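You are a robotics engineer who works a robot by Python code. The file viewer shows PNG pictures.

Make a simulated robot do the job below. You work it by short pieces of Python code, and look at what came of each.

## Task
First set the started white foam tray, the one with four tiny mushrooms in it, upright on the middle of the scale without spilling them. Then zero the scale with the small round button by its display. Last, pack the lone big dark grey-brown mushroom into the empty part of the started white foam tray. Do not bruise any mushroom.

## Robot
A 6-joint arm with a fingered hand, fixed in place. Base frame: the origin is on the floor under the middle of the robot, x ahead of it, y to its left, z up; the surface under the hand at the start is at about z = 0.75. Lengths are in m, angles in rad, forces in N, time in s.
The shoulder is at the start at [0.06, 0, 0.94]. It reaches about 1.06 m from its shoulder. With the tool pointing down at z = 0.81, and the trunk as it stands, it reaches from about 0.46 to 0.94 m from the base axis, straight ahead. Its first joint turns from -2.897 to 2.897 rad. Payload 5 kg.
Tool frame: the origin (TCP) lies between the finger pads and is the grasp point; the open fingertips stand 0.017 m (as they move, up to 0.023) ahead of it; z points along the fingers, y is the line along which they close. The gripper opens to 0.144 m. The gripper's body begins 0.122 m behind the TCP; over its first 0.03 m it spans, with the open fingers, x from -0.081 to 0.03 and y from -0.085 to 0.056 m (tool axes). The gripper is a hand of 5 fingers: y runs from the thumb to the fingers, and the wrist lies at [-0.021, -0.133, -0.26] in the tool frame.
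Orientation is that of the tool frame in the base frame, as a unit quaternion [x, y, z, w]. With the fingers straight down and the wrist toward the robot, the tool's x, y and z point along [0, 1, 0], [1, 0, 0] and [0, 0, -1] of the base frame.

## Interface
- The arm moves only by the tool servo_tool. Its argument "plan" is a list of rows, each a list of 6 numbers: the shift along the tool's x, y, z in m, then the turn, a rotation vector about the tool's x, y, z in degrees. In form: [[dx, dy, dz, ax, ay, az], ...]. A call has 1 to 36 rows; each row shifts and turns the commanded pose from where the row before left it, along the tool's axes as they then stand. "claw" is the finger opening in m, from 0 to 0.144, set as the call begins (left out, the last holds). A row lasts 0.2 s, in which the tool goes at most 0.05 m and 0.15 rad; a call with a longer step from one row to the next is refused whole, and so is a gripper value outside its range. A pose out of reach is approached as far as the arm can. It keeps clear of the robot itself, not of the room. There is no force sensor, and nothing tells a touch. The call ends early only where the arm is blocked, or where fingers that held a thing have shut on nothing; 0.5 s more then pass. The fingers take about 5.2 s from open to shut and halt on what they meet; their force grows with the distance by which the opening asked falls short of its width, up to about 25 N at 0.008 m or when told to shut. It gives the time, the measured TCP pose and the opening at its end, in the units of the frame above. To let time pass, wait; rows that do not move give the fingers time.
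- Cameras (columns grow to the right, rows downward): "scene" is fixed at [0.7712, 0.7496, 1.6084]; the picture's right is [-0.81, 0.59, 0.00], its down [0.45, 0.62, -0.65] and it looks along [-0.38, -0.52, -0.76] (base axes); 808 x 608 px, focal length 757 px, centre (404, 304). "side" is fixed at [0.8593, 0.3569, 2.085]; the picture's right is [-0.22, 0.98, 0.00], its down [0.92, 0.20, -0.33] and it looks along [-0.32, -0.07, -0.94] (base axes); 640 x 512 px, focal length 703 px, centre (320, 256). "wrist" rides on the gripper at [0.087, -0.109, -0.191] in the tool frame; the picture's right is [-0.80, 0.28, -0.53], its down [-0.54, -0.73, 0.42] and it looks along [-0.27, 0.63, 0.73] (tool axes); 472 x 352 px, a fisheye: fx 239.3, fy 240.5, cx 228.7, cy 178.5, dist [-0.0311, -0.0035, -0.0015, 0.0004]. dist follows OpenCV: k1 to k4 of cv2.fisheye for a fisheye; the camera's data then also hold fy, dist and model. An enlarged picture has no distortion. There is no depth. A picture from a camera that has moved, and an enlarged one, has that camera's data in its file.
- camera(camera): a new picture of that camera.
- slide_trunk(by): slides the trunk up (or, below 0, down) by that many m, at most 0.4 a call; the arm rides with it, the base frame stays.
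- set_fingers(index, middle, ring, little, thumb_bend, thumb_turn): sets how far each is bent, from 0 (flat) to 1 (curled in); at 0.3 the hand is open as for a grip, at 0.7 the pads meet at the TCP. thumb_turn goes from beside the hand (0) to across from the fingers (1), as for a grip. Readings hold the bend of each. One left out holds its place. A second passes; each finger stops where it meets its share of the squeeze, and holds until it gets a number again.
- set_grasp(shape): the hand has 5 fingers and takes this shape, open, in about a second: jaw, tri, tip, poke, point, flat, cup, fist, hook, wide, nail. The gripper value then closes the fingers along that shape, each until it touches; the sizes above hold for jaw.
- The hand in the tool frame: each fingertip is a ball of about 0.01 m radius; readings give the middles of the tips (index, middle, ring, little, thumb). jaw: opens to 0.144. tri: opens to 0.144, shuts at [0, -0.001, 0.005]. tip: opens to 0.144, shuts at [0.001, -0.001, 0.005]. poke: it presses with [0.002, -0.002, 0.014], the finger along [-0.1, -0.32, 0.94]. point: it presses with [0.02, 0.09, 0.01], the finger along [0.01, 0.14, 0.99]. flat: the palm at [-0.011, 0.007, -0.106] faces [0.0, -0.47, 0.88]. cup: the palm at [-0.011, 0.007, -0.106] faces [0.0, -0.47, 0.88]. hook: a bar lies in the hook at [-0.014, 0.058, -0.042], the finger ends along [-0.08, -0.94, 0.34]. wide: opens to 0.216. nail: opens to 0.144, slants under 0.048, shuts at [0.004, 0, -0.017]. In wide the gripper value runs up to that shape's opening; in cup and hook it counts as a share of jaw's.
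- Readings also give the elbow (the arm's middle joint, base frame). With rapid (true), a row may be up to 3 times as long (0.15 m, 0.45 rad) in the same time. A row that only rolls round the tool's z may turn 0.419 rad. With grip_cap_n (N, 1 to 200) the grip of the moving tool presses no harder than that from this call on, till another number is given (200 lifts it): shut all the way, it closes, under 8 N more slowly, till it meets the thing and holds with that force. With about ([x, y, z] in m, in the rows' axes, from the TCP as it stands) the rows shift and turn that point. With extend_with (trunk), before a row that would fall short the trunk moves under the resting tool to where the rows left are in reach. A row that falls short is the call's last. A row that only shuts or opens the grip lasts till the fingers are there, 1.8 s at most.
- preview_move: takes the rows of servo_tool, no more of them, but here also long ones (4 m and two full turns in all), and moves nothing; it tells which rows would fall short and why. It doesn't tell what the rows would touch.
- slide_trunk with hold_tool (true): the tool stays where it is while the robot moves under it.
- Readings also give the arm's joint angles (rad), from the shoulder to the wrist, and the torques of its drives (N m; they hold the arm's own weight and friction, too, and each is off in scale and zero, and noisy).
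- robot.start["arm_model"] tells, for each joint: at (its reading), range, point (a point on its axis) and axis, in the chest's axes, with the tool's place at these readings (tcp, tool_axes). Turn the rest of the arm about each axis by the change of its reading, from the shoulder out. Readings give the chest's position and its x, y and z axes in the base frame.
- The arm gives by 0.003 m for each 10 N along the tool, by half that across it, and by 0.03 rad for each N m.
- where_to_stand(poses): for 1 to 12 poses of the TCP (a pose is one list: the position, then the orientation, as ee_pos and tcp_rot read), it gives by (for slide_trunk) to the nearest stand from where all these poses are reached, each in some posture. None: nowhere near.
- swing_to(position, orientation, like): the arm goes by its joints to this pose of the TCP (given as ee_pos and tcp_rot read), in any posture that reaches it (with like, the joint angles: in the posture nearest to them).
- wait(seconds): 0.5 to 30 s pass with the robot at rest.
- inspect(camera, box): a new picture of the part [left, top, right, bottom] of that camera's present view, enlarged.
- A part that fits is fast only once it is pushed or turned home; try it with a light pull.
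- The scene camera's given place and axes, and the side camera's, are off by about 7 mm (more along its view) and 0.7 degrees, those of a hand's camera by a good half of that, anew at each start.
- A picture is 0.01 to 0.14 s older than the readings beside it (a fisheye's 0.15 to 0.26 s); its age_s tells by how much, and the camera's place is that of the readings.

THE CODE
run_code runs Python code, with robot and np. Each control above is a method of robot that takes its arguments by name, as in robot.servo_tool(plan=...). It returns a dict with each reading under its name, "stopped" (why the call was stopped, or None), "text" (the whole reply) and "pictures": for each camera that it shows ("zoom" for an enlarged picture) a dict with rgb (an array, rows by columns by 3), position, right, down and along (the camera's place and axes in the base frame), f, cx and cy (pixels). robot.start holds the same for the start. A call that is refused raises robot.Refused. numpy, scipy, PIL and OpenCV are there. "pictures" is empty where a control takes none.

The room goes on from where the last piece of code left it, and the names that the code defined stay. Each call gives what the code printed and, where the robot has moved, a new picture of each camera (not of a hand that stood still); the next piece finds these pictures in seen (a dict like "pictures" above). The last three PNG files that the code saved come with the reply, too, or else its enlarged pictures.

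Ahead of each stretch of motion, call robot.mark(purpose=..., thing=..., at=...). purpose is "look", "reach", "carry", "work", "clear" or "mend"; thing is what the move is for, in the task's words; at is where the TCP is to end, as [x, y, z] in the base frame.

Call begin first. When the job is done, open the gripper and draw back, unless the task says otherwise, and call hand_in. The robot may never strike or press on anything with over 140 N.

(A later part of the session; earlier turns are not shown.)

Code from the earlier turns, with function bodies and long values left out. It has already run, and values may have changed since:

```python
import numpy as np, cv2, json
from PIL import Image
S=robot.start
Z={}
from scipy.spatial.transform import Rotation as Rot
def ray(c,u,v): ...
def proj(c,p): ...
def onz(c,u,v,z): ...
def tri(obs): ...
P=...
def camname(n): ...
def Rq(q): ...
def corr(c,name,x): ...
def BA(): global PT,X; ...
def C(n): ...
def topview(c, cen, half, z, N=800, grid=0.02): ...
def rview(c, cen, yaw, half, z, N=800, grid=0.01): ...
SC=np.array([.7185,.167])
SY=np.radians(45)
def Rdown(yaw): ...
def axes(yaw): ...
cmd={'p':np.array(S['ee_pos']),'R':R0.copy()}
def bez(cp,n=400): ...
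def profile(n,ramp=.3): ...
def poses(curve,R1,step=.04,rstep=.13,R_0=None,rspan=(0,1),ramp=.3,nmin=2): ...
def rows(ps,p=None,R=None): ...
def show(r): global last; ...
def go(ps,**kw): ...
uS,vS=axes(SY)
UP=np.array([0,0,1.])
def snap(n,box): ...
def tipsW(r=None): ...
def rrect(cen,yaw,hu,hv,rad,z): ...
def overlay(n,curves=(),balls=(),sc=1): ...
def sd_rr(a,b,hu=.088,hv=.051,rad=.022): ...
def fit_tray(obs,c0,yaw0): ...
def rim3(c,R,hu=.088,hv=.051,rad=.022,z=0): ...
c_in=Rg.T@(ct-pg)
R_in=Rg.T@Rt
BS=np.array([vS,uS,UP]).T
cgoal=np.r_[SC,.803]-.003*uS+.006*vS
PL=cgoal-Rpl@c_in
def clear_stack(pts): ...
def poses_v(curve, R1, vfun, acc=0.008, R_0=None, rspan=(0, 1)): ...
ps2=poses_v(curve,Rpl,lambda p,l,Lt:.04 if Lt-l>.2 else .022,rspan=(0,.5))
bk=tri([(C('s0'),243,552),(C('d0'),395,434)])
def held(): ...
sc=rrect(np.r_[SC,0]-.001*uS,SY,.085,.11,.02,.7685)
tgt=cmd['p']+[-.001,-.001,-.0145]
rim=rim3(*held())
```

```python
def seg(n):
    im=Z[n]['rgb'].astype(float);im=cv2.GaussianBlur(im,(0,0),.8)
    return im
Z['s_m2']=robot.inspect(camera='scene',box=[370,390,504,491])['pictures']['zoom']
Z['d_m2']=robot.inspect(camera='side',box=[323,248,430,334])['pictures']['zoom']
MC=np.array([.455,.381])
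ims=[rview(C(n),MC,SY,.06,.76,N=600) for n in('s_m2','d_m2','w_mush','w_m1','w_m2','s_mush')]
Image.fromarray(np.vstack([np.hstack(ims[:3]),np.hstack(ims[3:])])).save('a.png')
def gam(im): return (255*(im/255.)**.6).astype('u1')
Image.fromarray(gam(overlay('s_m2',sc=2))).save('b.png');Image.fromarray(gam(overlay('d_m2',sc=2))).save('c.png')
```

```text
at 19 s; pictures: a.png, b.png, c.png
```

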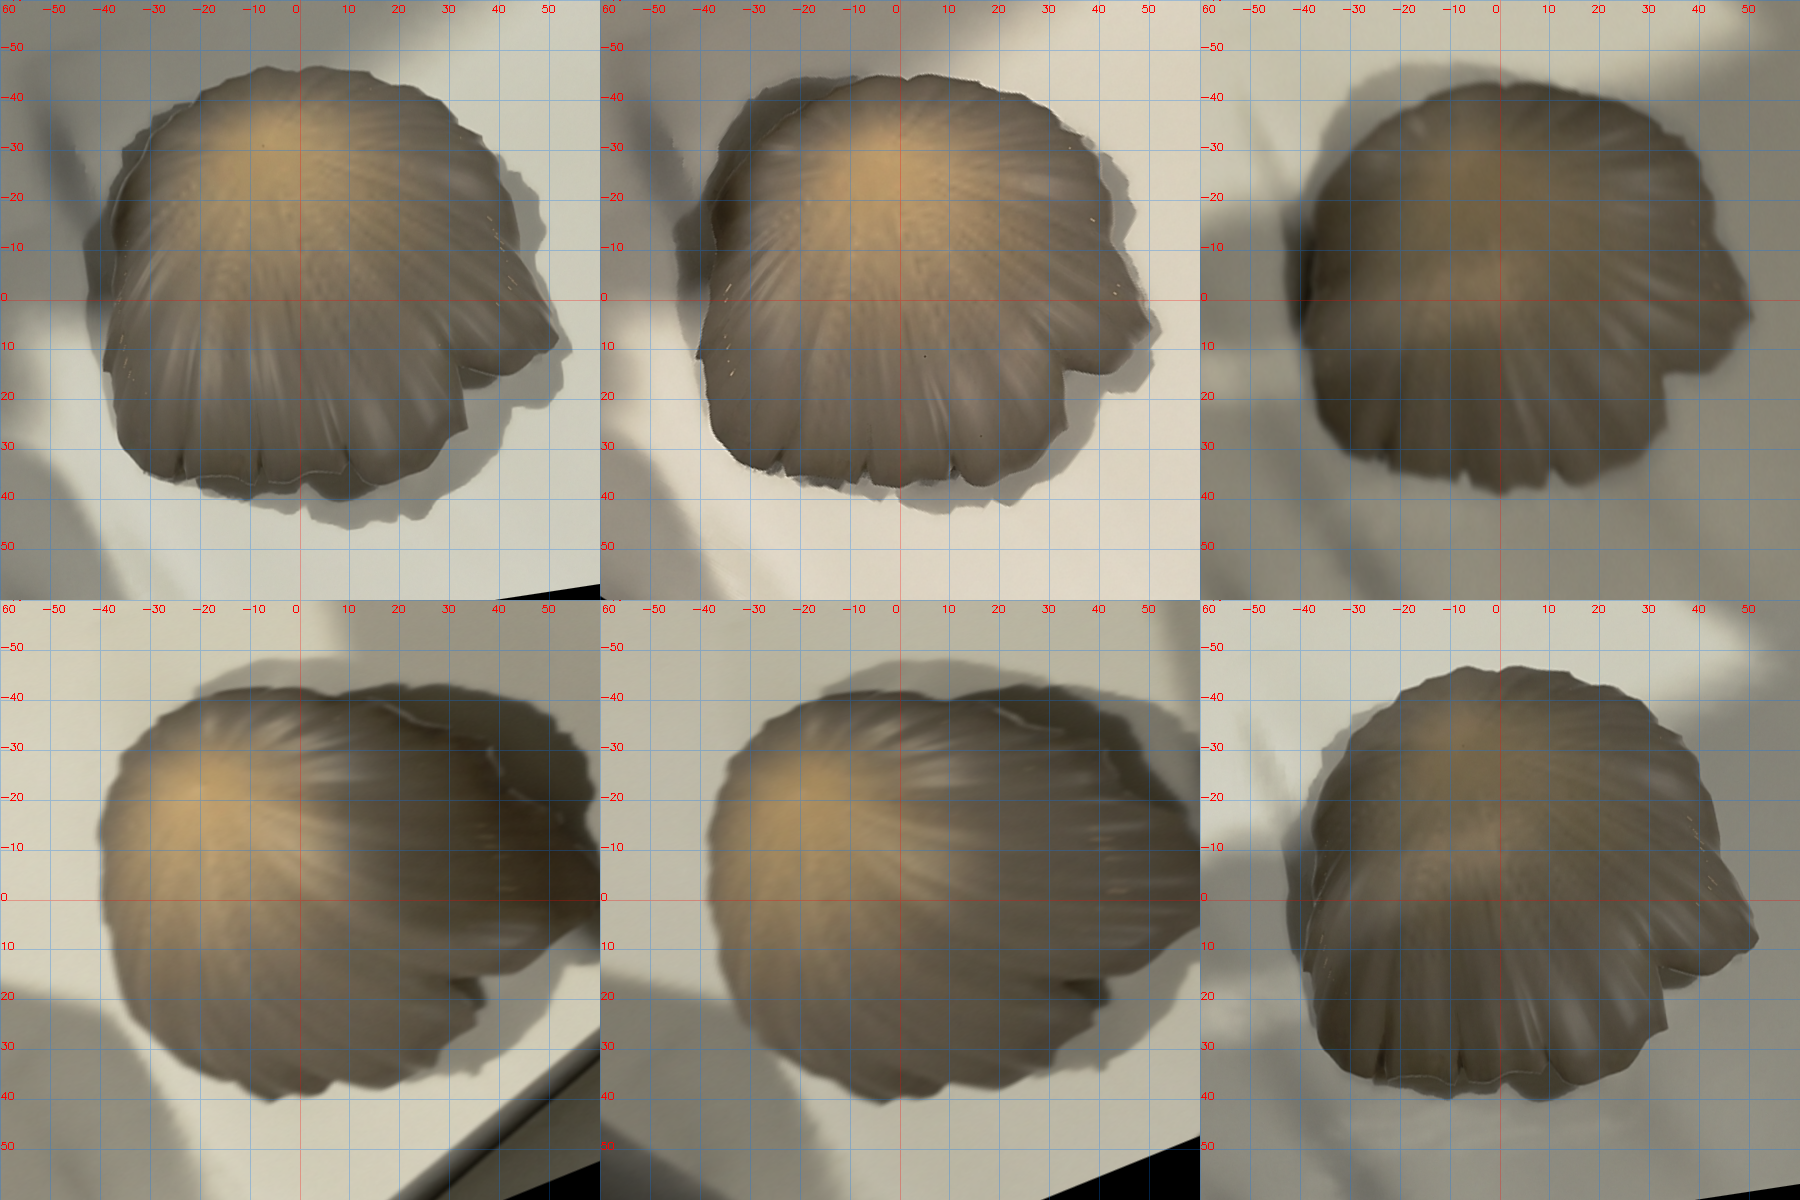

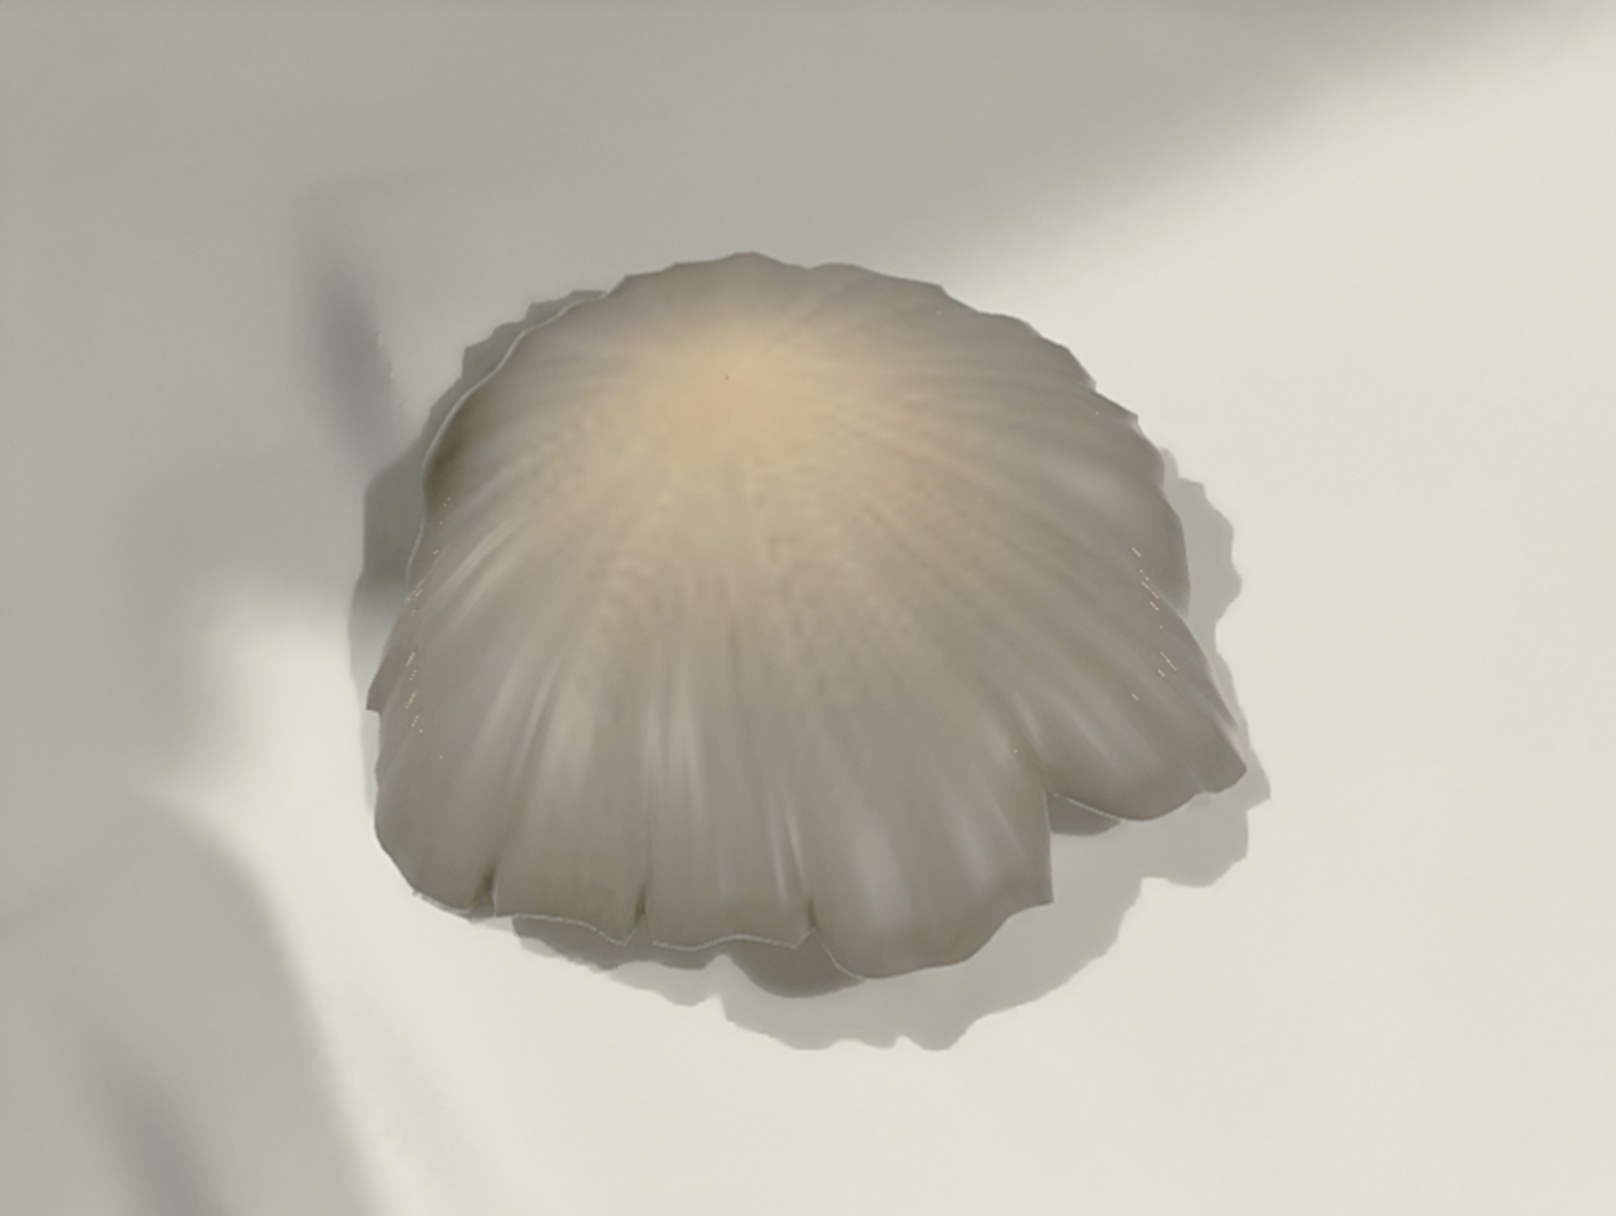

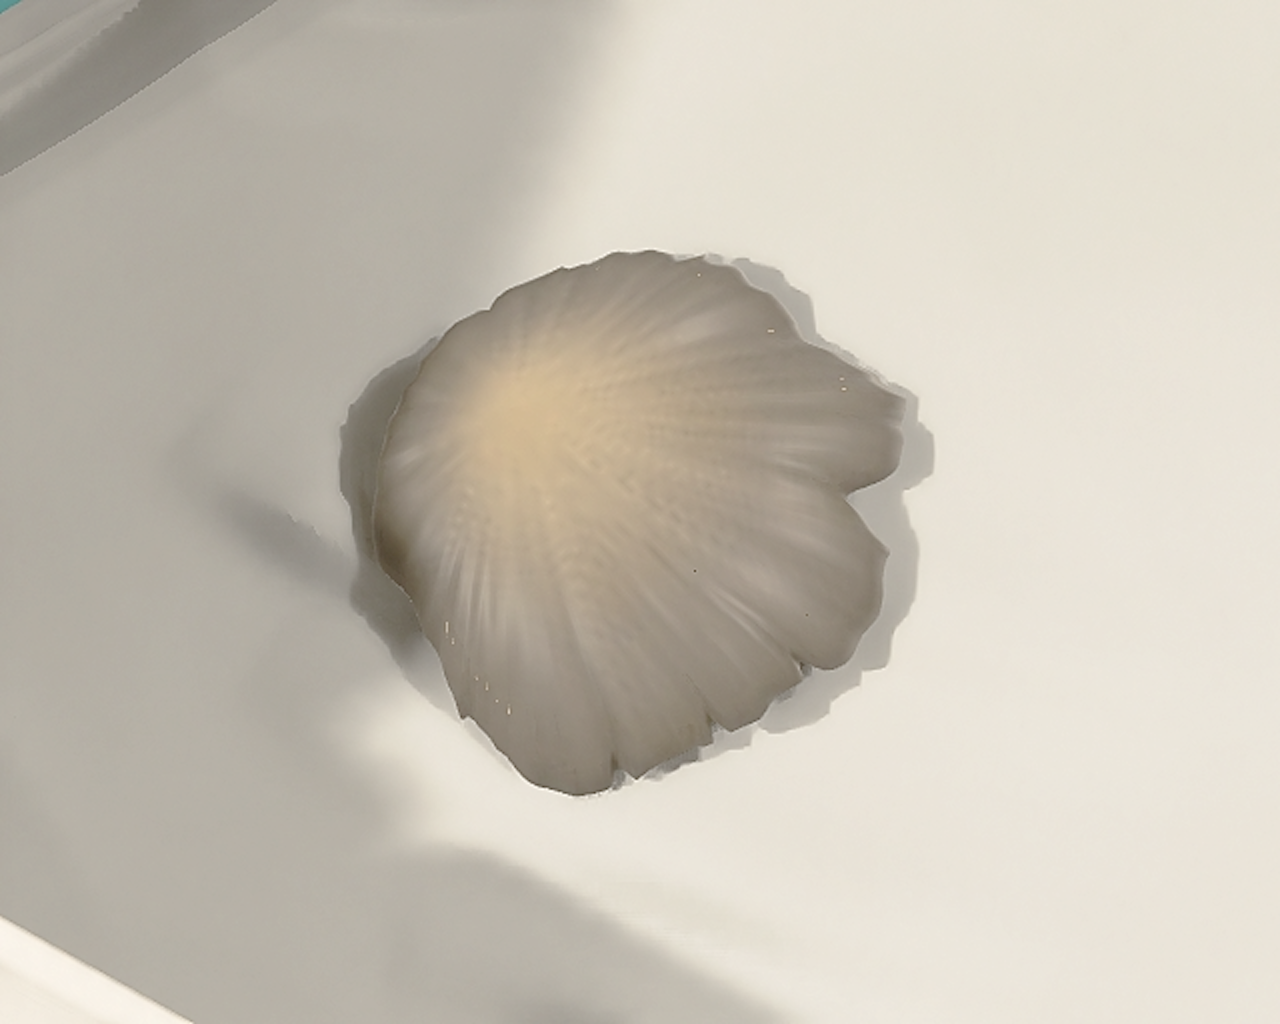

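```python
print('table',tri([(C('s_m2'),1143/2,878/2),(C('d_m2'),903/2,492/2)]),tri([(C('s_m2'),1216/2,630/2),(C('d_m2'),815/2,338/2)]))
BT=PT['button'].copy()
Rb=Rdown(np.radians(15));tipP=np.array([.02,.09,.01])
Hb=BT+UP*.045-Rb@tipP
cmd['p']=cmd['p']+[.0015,.001,-.003]
p0=cmd['p'];p1=p0+UP*.03
curve=np.vstack([bez([p0,p1]),bez([p1,p1+UP*.055,Hb+UP*.06+(p0-Hb)*[.15,.15,0],Hb])[1:]])
ps3=poses_v(curve,Rb,lambda p,l,Lt:.02 if l<.05 else .04,acc=.012,rspan=(.25,1))
for p,R in ps3:
    print(p,[np.round([(p+R@t-cgoal)@uS,(p+R@t-cgoal)@vS,(p+R@t)[2]-.01],3) for t in([-.013,.071,.007],[0,-.072,.005])])
Rm=Rdown(np.radians(-45))
GM=np.r_[MC,.768]-.008*vS+.003*uS
print(robot.preview_move(plan=rows(ps3+[(Hb-UP*.048,Rb),(Hb+UP*.04,Rb),(GM+UP*.1,Rm),(GM,Rm),(GM+UP*.17,Rm),(cgoal+UP*.14,Rm),(cgoal-UP*.012-.012*uS,Rm)]))['text'])
```

```text
table (array([0.437 , 0.4237, 0.7526]), [0.0003, 0.0003]) (array([0.4124, 0.4049, 0.7506]), [0.0006, 0.0006])
[0.7235 0.1756 0.7997] [array([-0.006,  0.074,  0.777]), array([ 0.004, -0.069,  0.79 ])]
[0.7235 0.1756 0.8159] [array([-0.006,  0.074,  0.793]), array([ 0.004, -0.069,  0.806])]
[0.7223 0.1738 0.8343] [array([-0.007,  0.072,  0.812]), array([ 0.005, -0.071,  0.825])]
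[0.7146 0.1634 0.8495] [array([-0.013,  0.058,  0.828]), array([ 0.006, -0.083,  0.839])]
[0.6988 0.1419 0.8617] [array([-0.021,  0.031,  0.84 ]), array([ 0.007, -0.109,  0.851])]
[0.6772 0.1125 0.8676] [array([-0.032, -0.007,  0.847]), array([ 0.007, -0.145,  0.856])]
[0.6551 0.0825 0.8661] [array([-0.043, -0.046,  0.846]), array([ 0.007, -0.18 ,  0.854])]
[0.6344 0.0543 0.8571] [array([-0.053, -0.083,  0.838]), array([ 0.007, -0.213,  0.844])]
[0.6206 0.0355 0.8436] [array([-0.061, -0.109,  0.825]), array([ 0.009, -0.234,  0.83 ])]
[0.614  0.0266 0.8312] [array([-0.067, -0.122,  0.814]), array([ 0.011, -0.243,  0.817])]
[0.6122 0.0241 0.8259] [array([-0.07 , -0.127,  0.809]), array([ 0.013, -0.245,  0.811])]
every row is in reach
fingertips at the last pose, as now bent (base frame): [[0.777, 0.134, 0.786], [0.756, 0.121, 0.786], [0.702, 0.141, 0.88], [0.689, 0.131, 0.888], [0.687, 0.206, 0.788]]
at 19 s; pictures: scene, wrist, side
```

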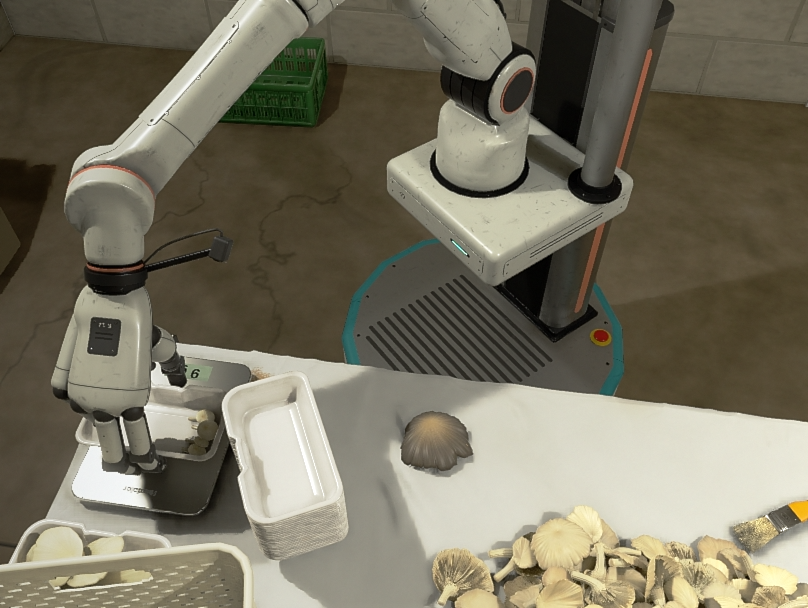

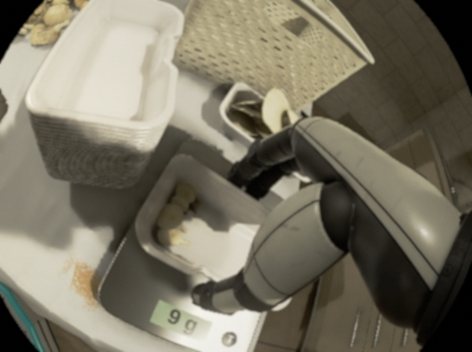

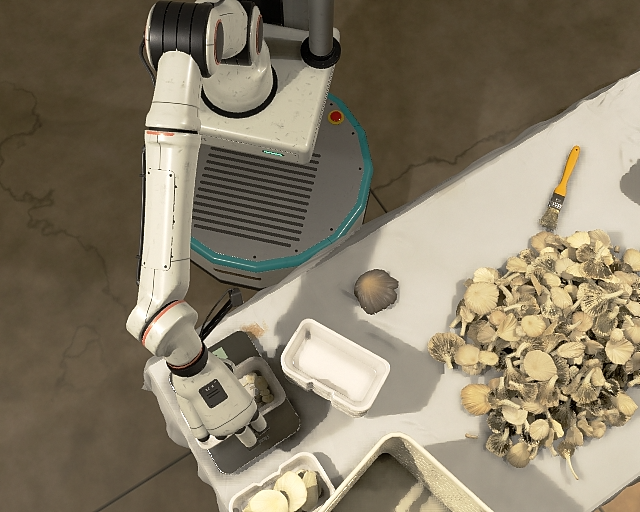

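```python
robot.mark(purpose='clear',thing='started white foam tray',at=cmd['p'].tolist())
r=go([(cmd['p'],cmd['R'])],claw=0.122)
assert r['opening']>.116
robot.mark(purpose='reach',thing='small round button of the scale',at=Hb.tolist())
r=go(ps3)
r=robot.set_grasp(shape='point');show(r)
print(tipsW(),BT)
rim=rim3(cgoal,BS)
snap('w_b1',[130,90,290,250]);snap('s_b1',[50,280,270,480]);snap('d_b1',[150,330,310,460])
btc=[BT+.009*np.array([np.cos(a),np.sin(a),0]) for a in np.linspace(0,6.28,24)]
Image.fromarray(overlay('w_b1',[rim,btc],tipsW()[:1],2)).save('a.png')
Image.fromarray(np.hstack([overlay('s_b1',[rim,btc],tipsW()[:1]),cv2.resize(overlay('d_b1',[rim,btc],tipsW()[:1]),(760,608))])).save('b.png')
```

```text
1 rows
stopped None
clock 20.2
ee_pos [0.7235, 0.1761, 0.7936]
tcp_rot [0.376, 0.926, -0.031, -0.021]
opening 0.1225
bend [0.36, 0.36, 0.95, 0.96, 0.36, 0.98]
fingertips [[0.0128, 0.0704, 0.005], [-0.0109, 0.0708, 0.006], [-0.0346, -0.0096, -0.0786], [-0.051, -0.0119, -0.088], [-0.0006, -0.0723, 0.0037]]
joint angles [-0.126, 0.564, 0.0, 1.484, 0.342, 0.833, -1.246]
joint torques [0.71, -30.52, 0.3, -13.79, 1.12, -0.33, 0.07]
cmd [0.7235 0.1756 0.7936] rot err deg [-0.1324  0.1115  0.0607]
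11 rows
stopped None
clock 22.9
ee_pos [0.6118, 0.0234, 0.8263]
tcp_rot [0.608, 0.794, 0.001, -0.002]
opening 0.1224
bend [0.36, 0.36, 0.95, 0.96, 0.36, 0.98]
fingertips [[0.0128, 0.0704, 0.005], [-0.0109, 0.0708, 0.006], [-0.0346, -0.0096, -0.0786], [-0.051, -0.0119, -0.088], [-0.0006, -0.0723, 0.0037]]
joint angles [0.077, 0.086, 0.0, 2.089, 0.431, 0.466, -0.902]
joint torques [0.39, -19.24, 0.27, -13.86, 0.55, -1.05, 0.07]
cmd [0.6122 0.0241 0.8259] rot err deg [ 0.0486  0.2516 -0.1143]
stopped None
clock 24.5
ee_pos [0.6108, 0.0241, 0.8274]
tcp_rot [0.608, 0.794, 0.0, -0.002]
opening 0.0001
bend [0.24, 0.97, 0.97, 0.97, 0.0, 0.32]
fingertips [[0.0198, 0.0966, -0.0033], [-0.0145, -0.0124, -0.0739], [-0.0346, -0.0151, -0.0823], [-0.0523, -0.0151, -0.0871], [0.0401, 0.0511, -0.0327]]
joint angles [0.077, 0.086, 0.0, 2.087, 0.422, 0.468, -0.897]
joint torques [0.43, -19.12, 0.33, -13.41, 0.63, -1.12, 0.04]
cmd [0.6122 0.0241 0.8259] rot err deg [ 0.1395  0.1818 -0.1143]
[array([0.6989, 0.0684, 0.8305]), array([0.6028, 0.0067, 0.9013]), array([ 0.6055, -0.0134,  0.9096]), array([ 0.6101, -0.0305,  0.9144]), array([0.6498, 0.0761, 0.8601])] [0.694  0.0668 0.7709]
at 24 s; pictures: scene, wrist, side, a.png, b.png
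```

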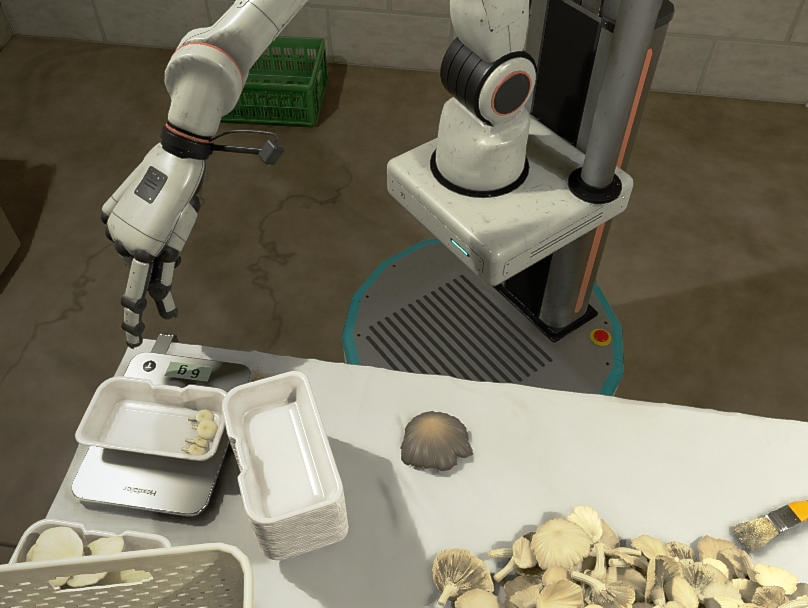

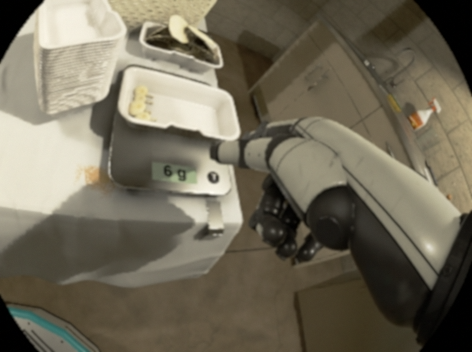

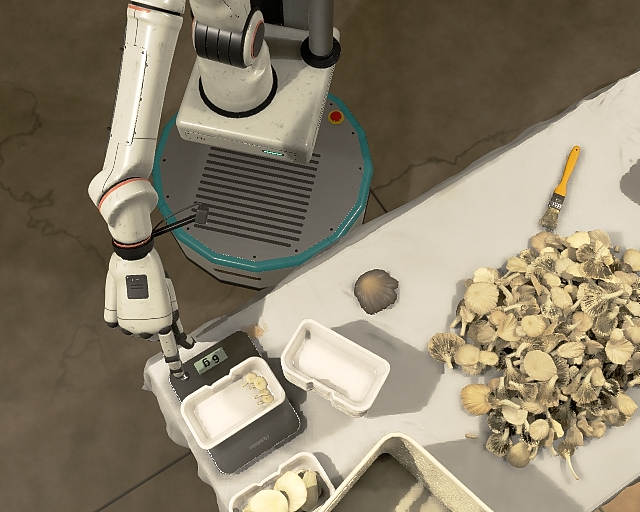

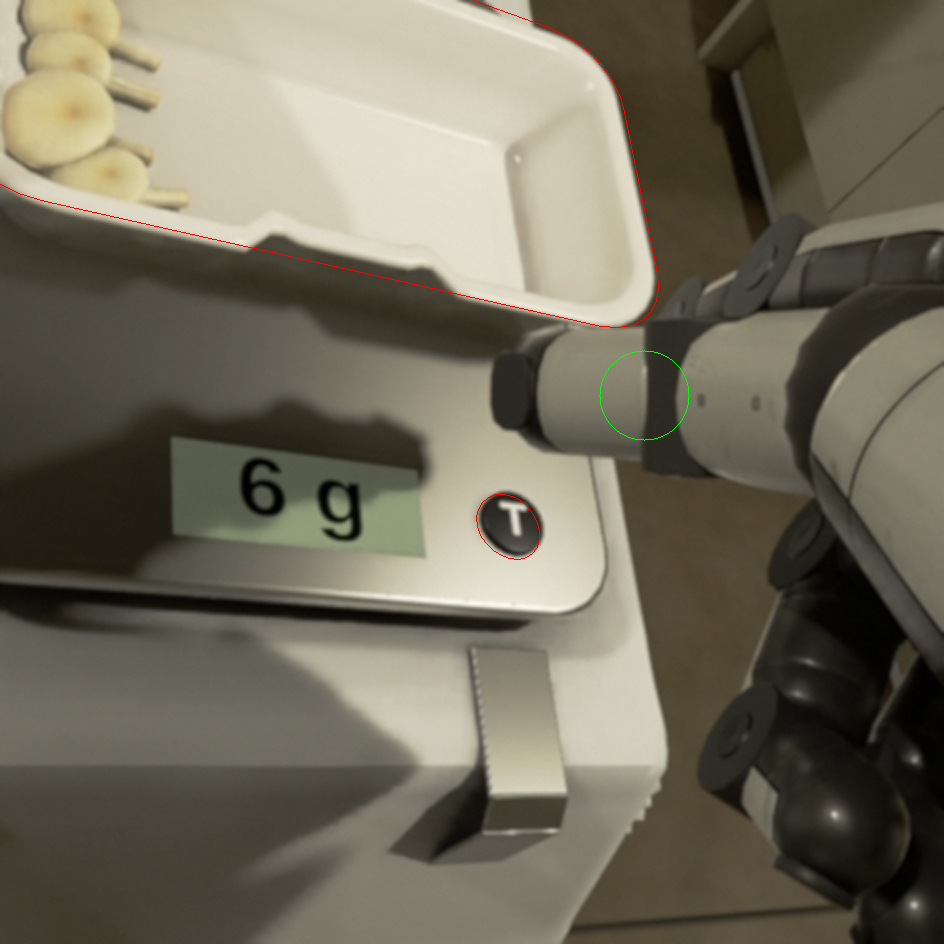

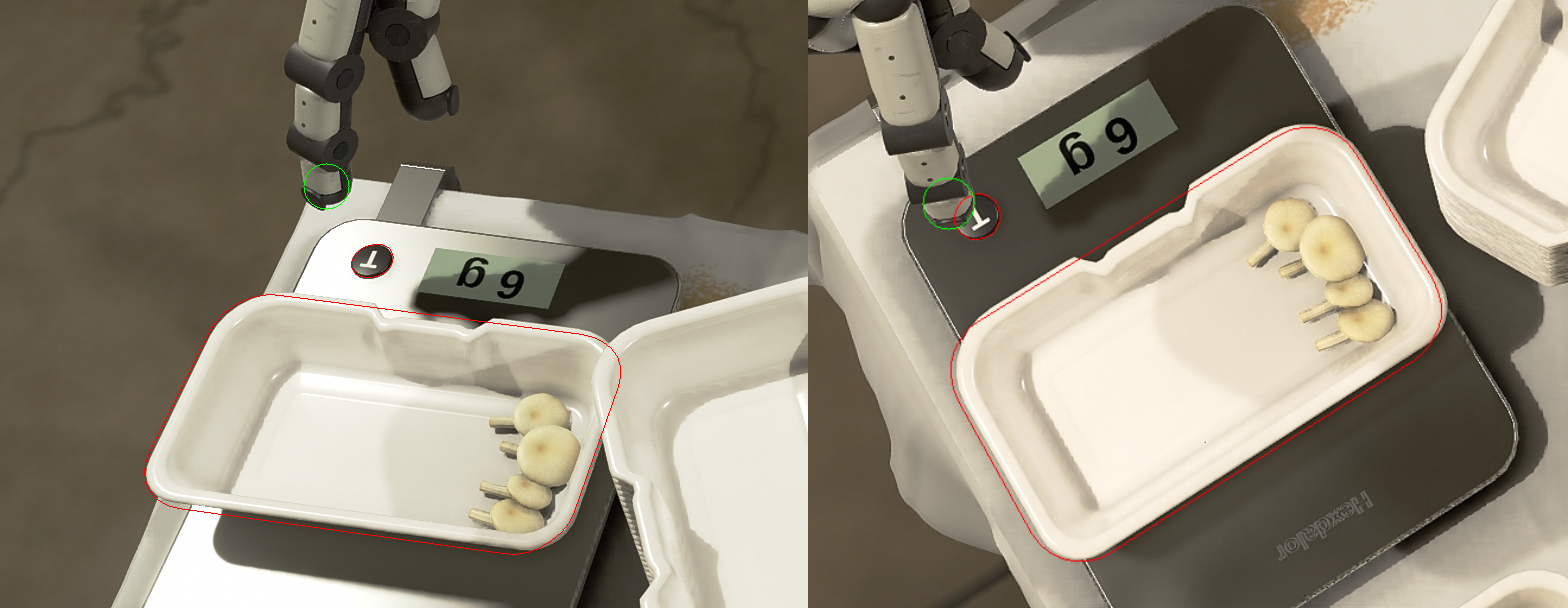

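```python
tip=tipsW()[0]
dxy=(BT-tip)*[1,1,0]+[-.0005,0,0]
pc=cmd['p']+dxy+UP*(BT[2]+.01-tip[2])   # first touch
pp=pc-UP*.003
robot.mark(purpose='work',thing='small round button of the scale',at=pp.tolist())
curve=np.vstack([bez([cmd['p'],pc+UP*.03,pc+UP*.012]),bez([pc+UP*.012,pp])[1:]])
r=go(poses_v(curve,Rb,lambda p,l,Lt:.016 if Lt-l>.01 else .004,acc=.01))
print(tipsW()[0])
snap('w_b2',[130,90,290,250]);snap('s_b2',[110,320,230,410]);snap('d_b2',[155,330,245,402])
Image.fromarray(overlay('w_b2',[btc],tipsW()[:1],2)).save('a.png')
Image.fromarray(np.hstack([overlay('s_b2',[btc],tipsW()[:1]),cv2.resize(overlay('d_b2',[btc],tipsW()[:1]),(760,608))])).save('b.png')
```

```text
7 rows
stopped None
clock 26.2
ee_pos [0.6067, 0.0217, 0.776]
tcp_rot [0.608, 0.794, 0.003, -0.002]
opening 0.0001
bend [0.28, 1.0, 1.0, 1.0, 0.98, 0.87]
fingertips [[0.0186, 0.0886, -0.0005], [-0.0137, -0.0101, -0.0821], [-0.0347, -0.0138, -0.09], [-0.0517, -0.0143, -0.095], [0.0247, 0.0438, -0.0395]]
joint angles [0.084, 0.157, 0.0, 2.152, 0.7, 0.347, -1.131]
joint torques [0.86, -19.04, 0.34, -11.29, 0.25, -0.65, 0.06]
cmd [0.6068 0.0225 0.7732] rot err deg [-0.1332  0.3911 -0.1143]
[0.6874 0.0628 0.7768]
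at 26 s; pictures: scene, wrist, side, a.png, b.png
```

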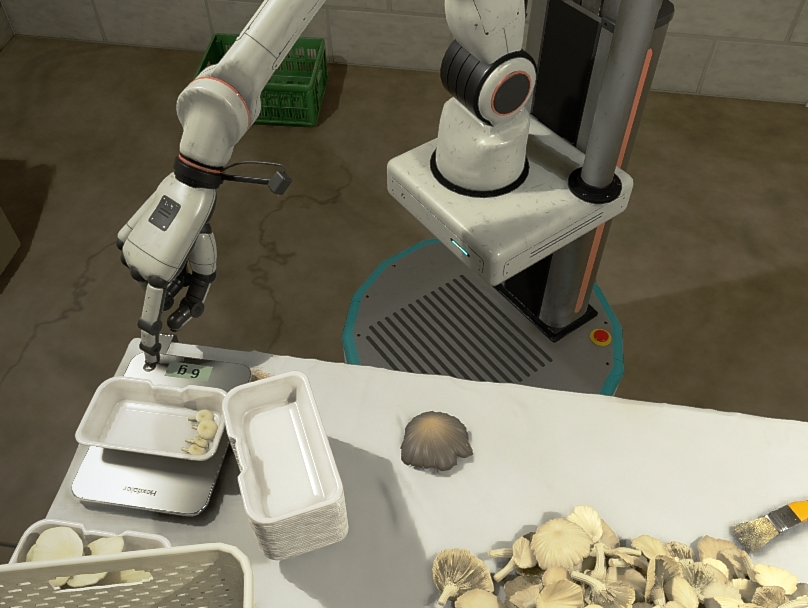

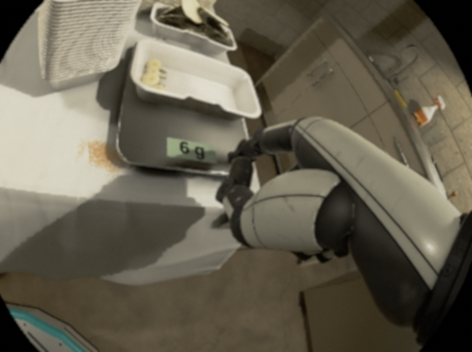

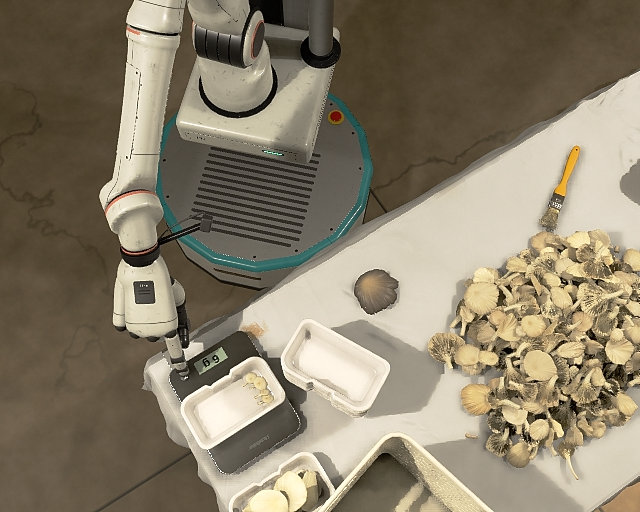

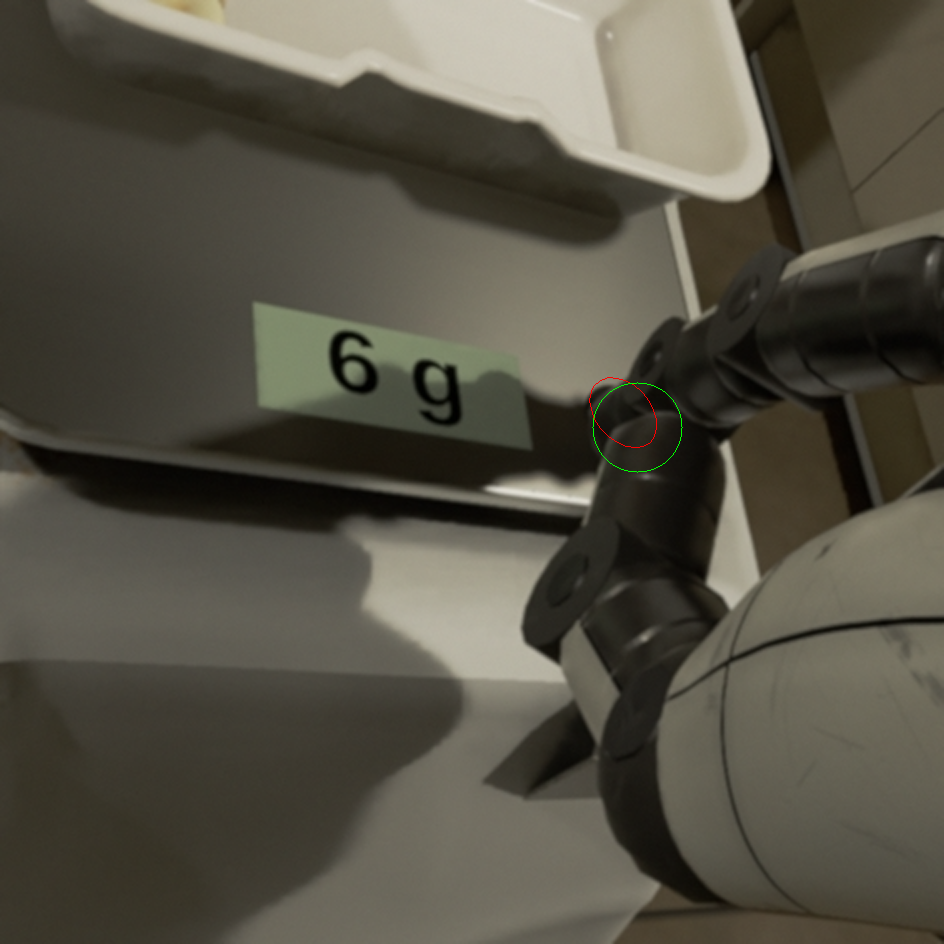

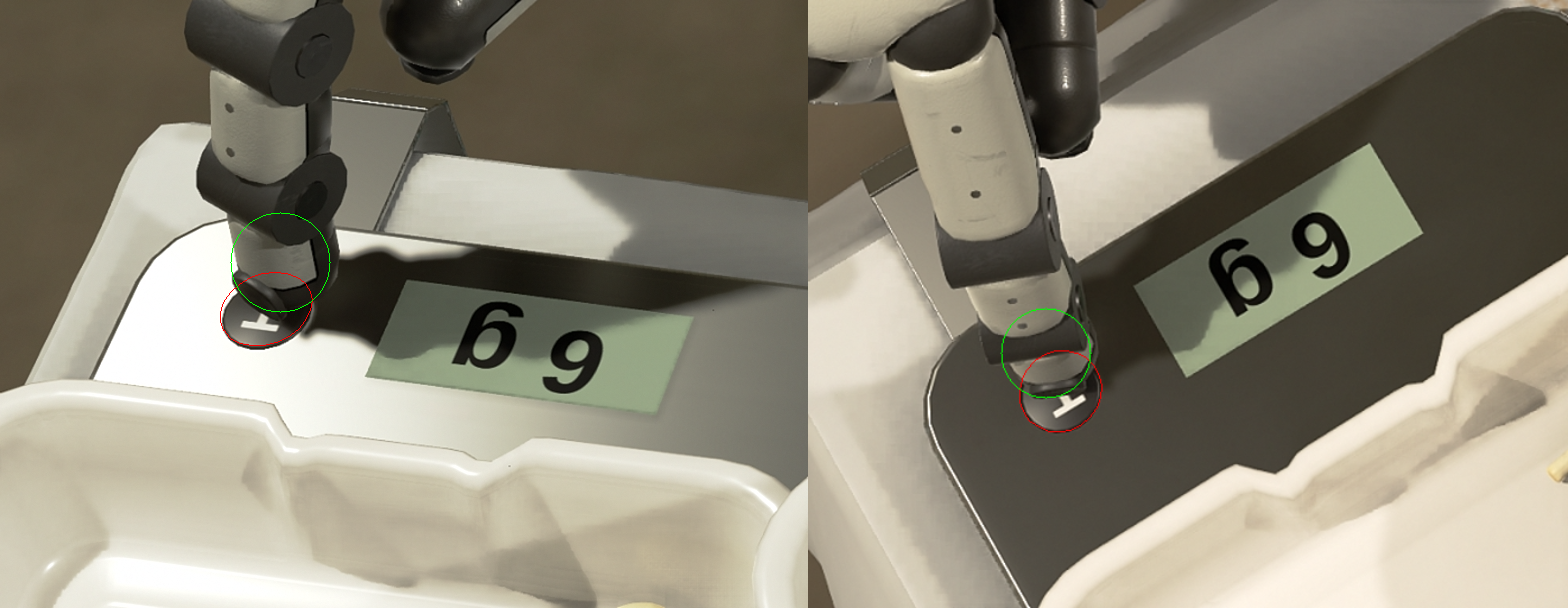

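```python
snap('s_b3',[120,340,200,400]);snap('d_b3',[160,350,230,406])
ims=[rview(C(n),BT,SY,.016,BT[2],N=480,grid=.002) for n in('s_scale','s_b1','s_b3','d_scale','d_b1','d_b3')]
Image.fromarray(gam(np.vstack([np.hstack(ims[:3]),np.hstack(ims[3:])]))).save('a.png')
Image.fromarray(gam(overlay('s_b3'))).save('b.png')
```

```text
at 26 s; pictures: a.png, b.png
```

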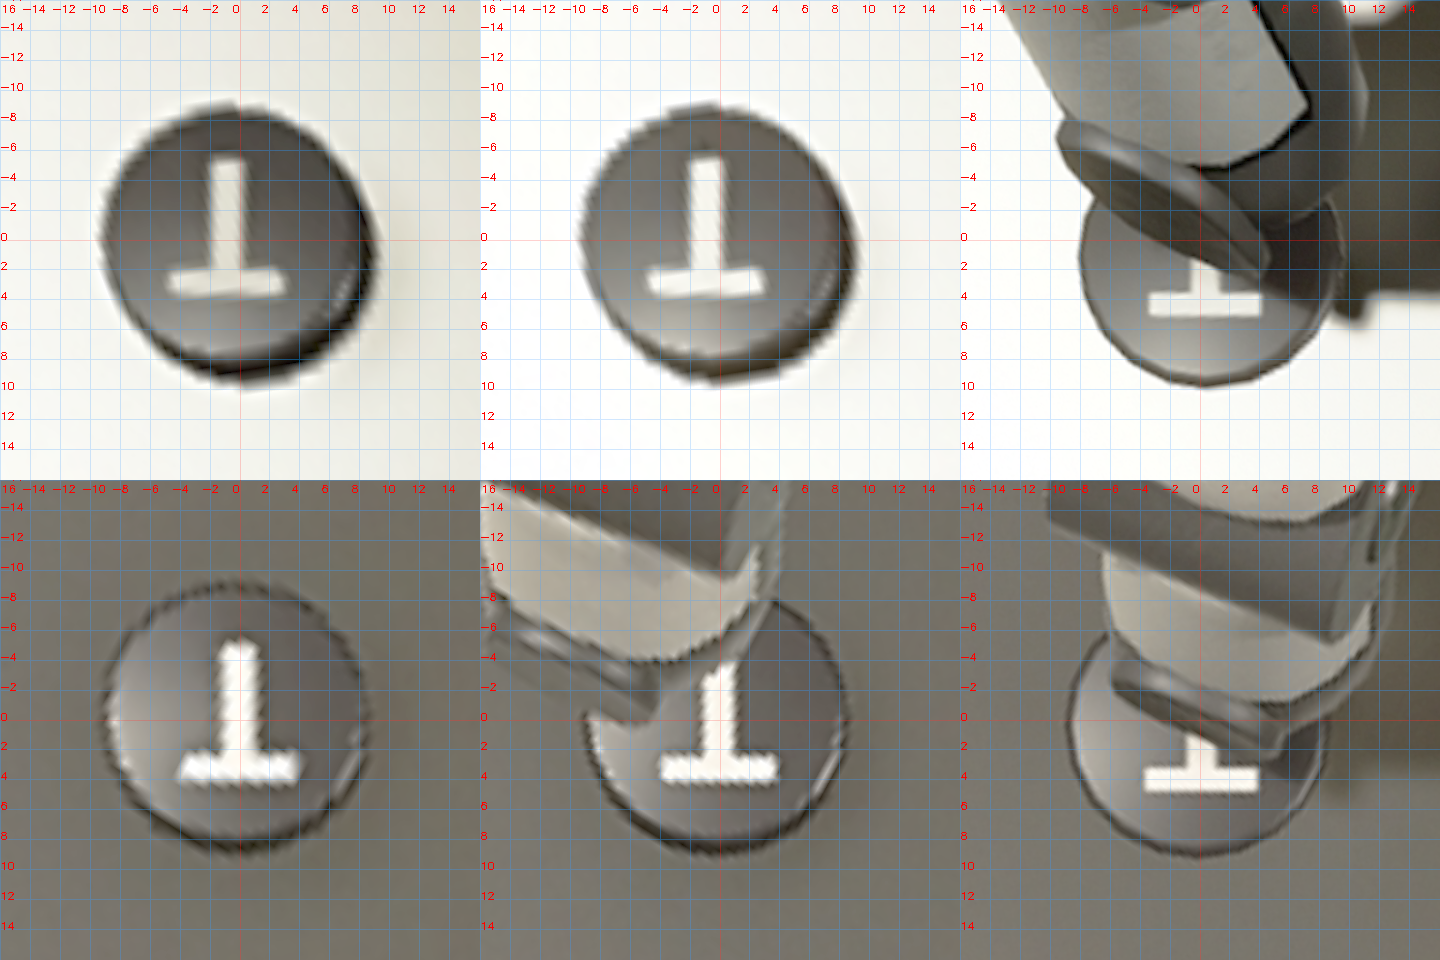

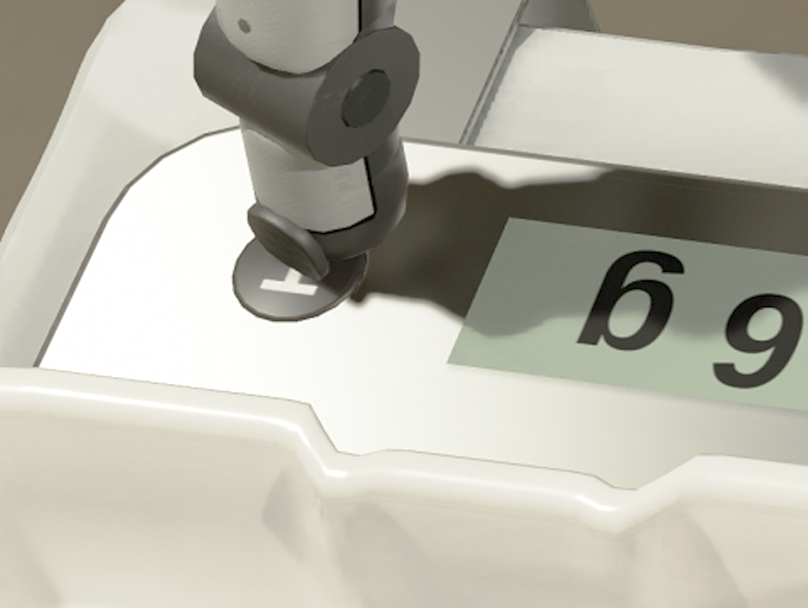

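```python
up=cmd['p']+UP*.03
robot.mark(purpose='clear',thing='small round button of the scale',at=up.tolist())
r=go(poses(bez([cmd['p'],up]),Rb,step=.016))
snap('s_b4',[60,340,250,482])
```

```text
2 rows
stopped None
clock 27.0
ee_pos [0.6069, 0.0238, 0.8051]
tcp_rot [0.607, 0.795, 0.0, -0.002]
opening 0.0001
bend [0.28, 1.0, 1.0, 1.0, 0.98, 0.87]
fingertips [[0.0186, 0.0886, -0.0005], [-0.0137, -0.0101, -0.0821], [-0.0347, -0.0138, -0.09], [-0.0517, -0.0143, -0.095], [0.0247, 0.0438, -0.0395]]
joint angles [0.08, 0.108, 0.0, 2.126, 0.527, 0.412, -0.983]
joint torques [0.65, -19.34, 0.34, -13.31, 0.49, -0.83, 0.11]
cmd [0.6068 0.0225 0.8032] rot err deg [ 0.1395  0.1818 -0.2749]
at 27 s; pictures: scene, wrist, side, 075_zoom.png
```

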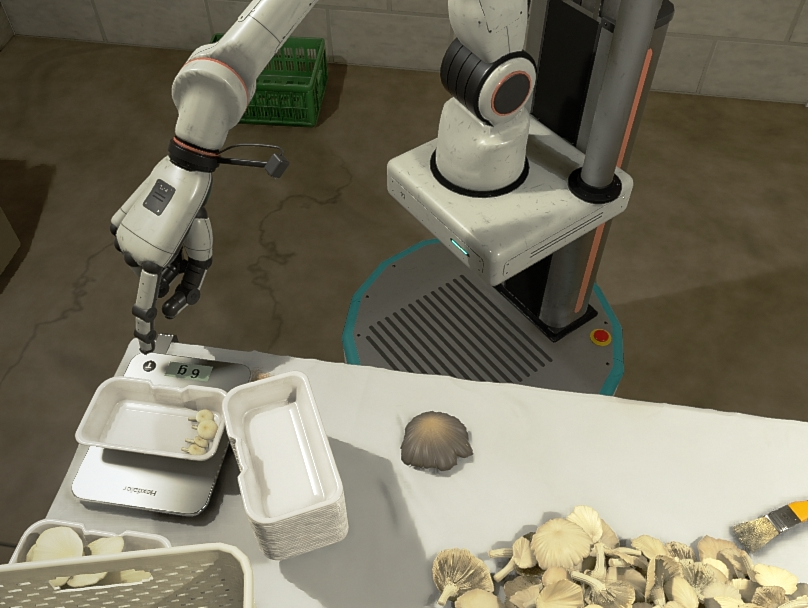

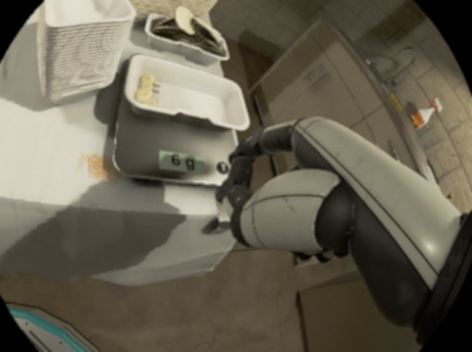

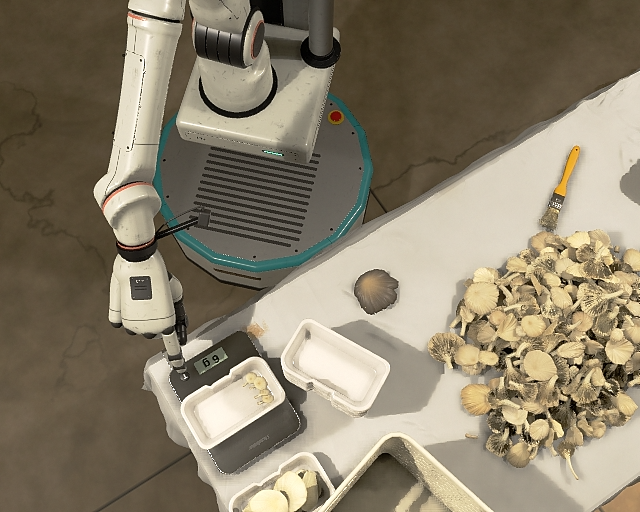

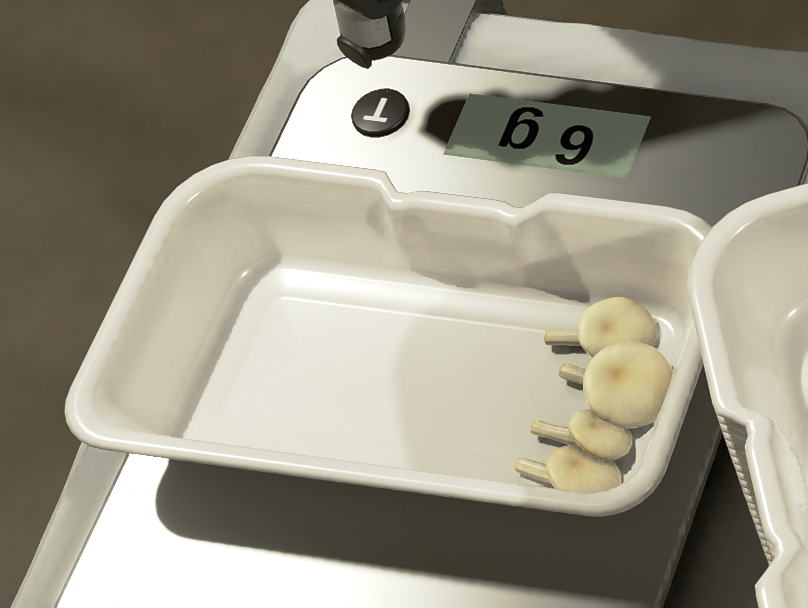

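```python
r=robot.wait(seconds=1.2);show(r)
snap('s_b5',[60,340,250,482])
```

```text
stopped None
clock 28.2
ee_pos [0.607, 0.0237, 0.805]
tcp_rot [0.607, 0.795, 0.0, -0.002]
opening 0.0001
bend [0.28, 1.0, 1.0, 1.0, 0.98, 0.87]
fingertips [[0.0186, 0.0886, -0.0005], [-0.0137, -0.0101, -0.0821], [-0.0347, -0.0138, -0.09], [-0.0517, -0.0143, -0.095], [0.0247, 0.0438, -0.0395]]
joint angles [0.08, 0.11, 0.0, 2.126, 0.527, 0.414, -0.983]
joint torques [0.84, -19.75, 0.22, -13.07, 0.57, -0.94, 0.03]
cmd [0.6068 0.0225 0.8032] rot err deg [ 0.1395  0.1818 -0.2749]
at 28 s; pictures: scene, wrist, side, 078_zoom.png
```

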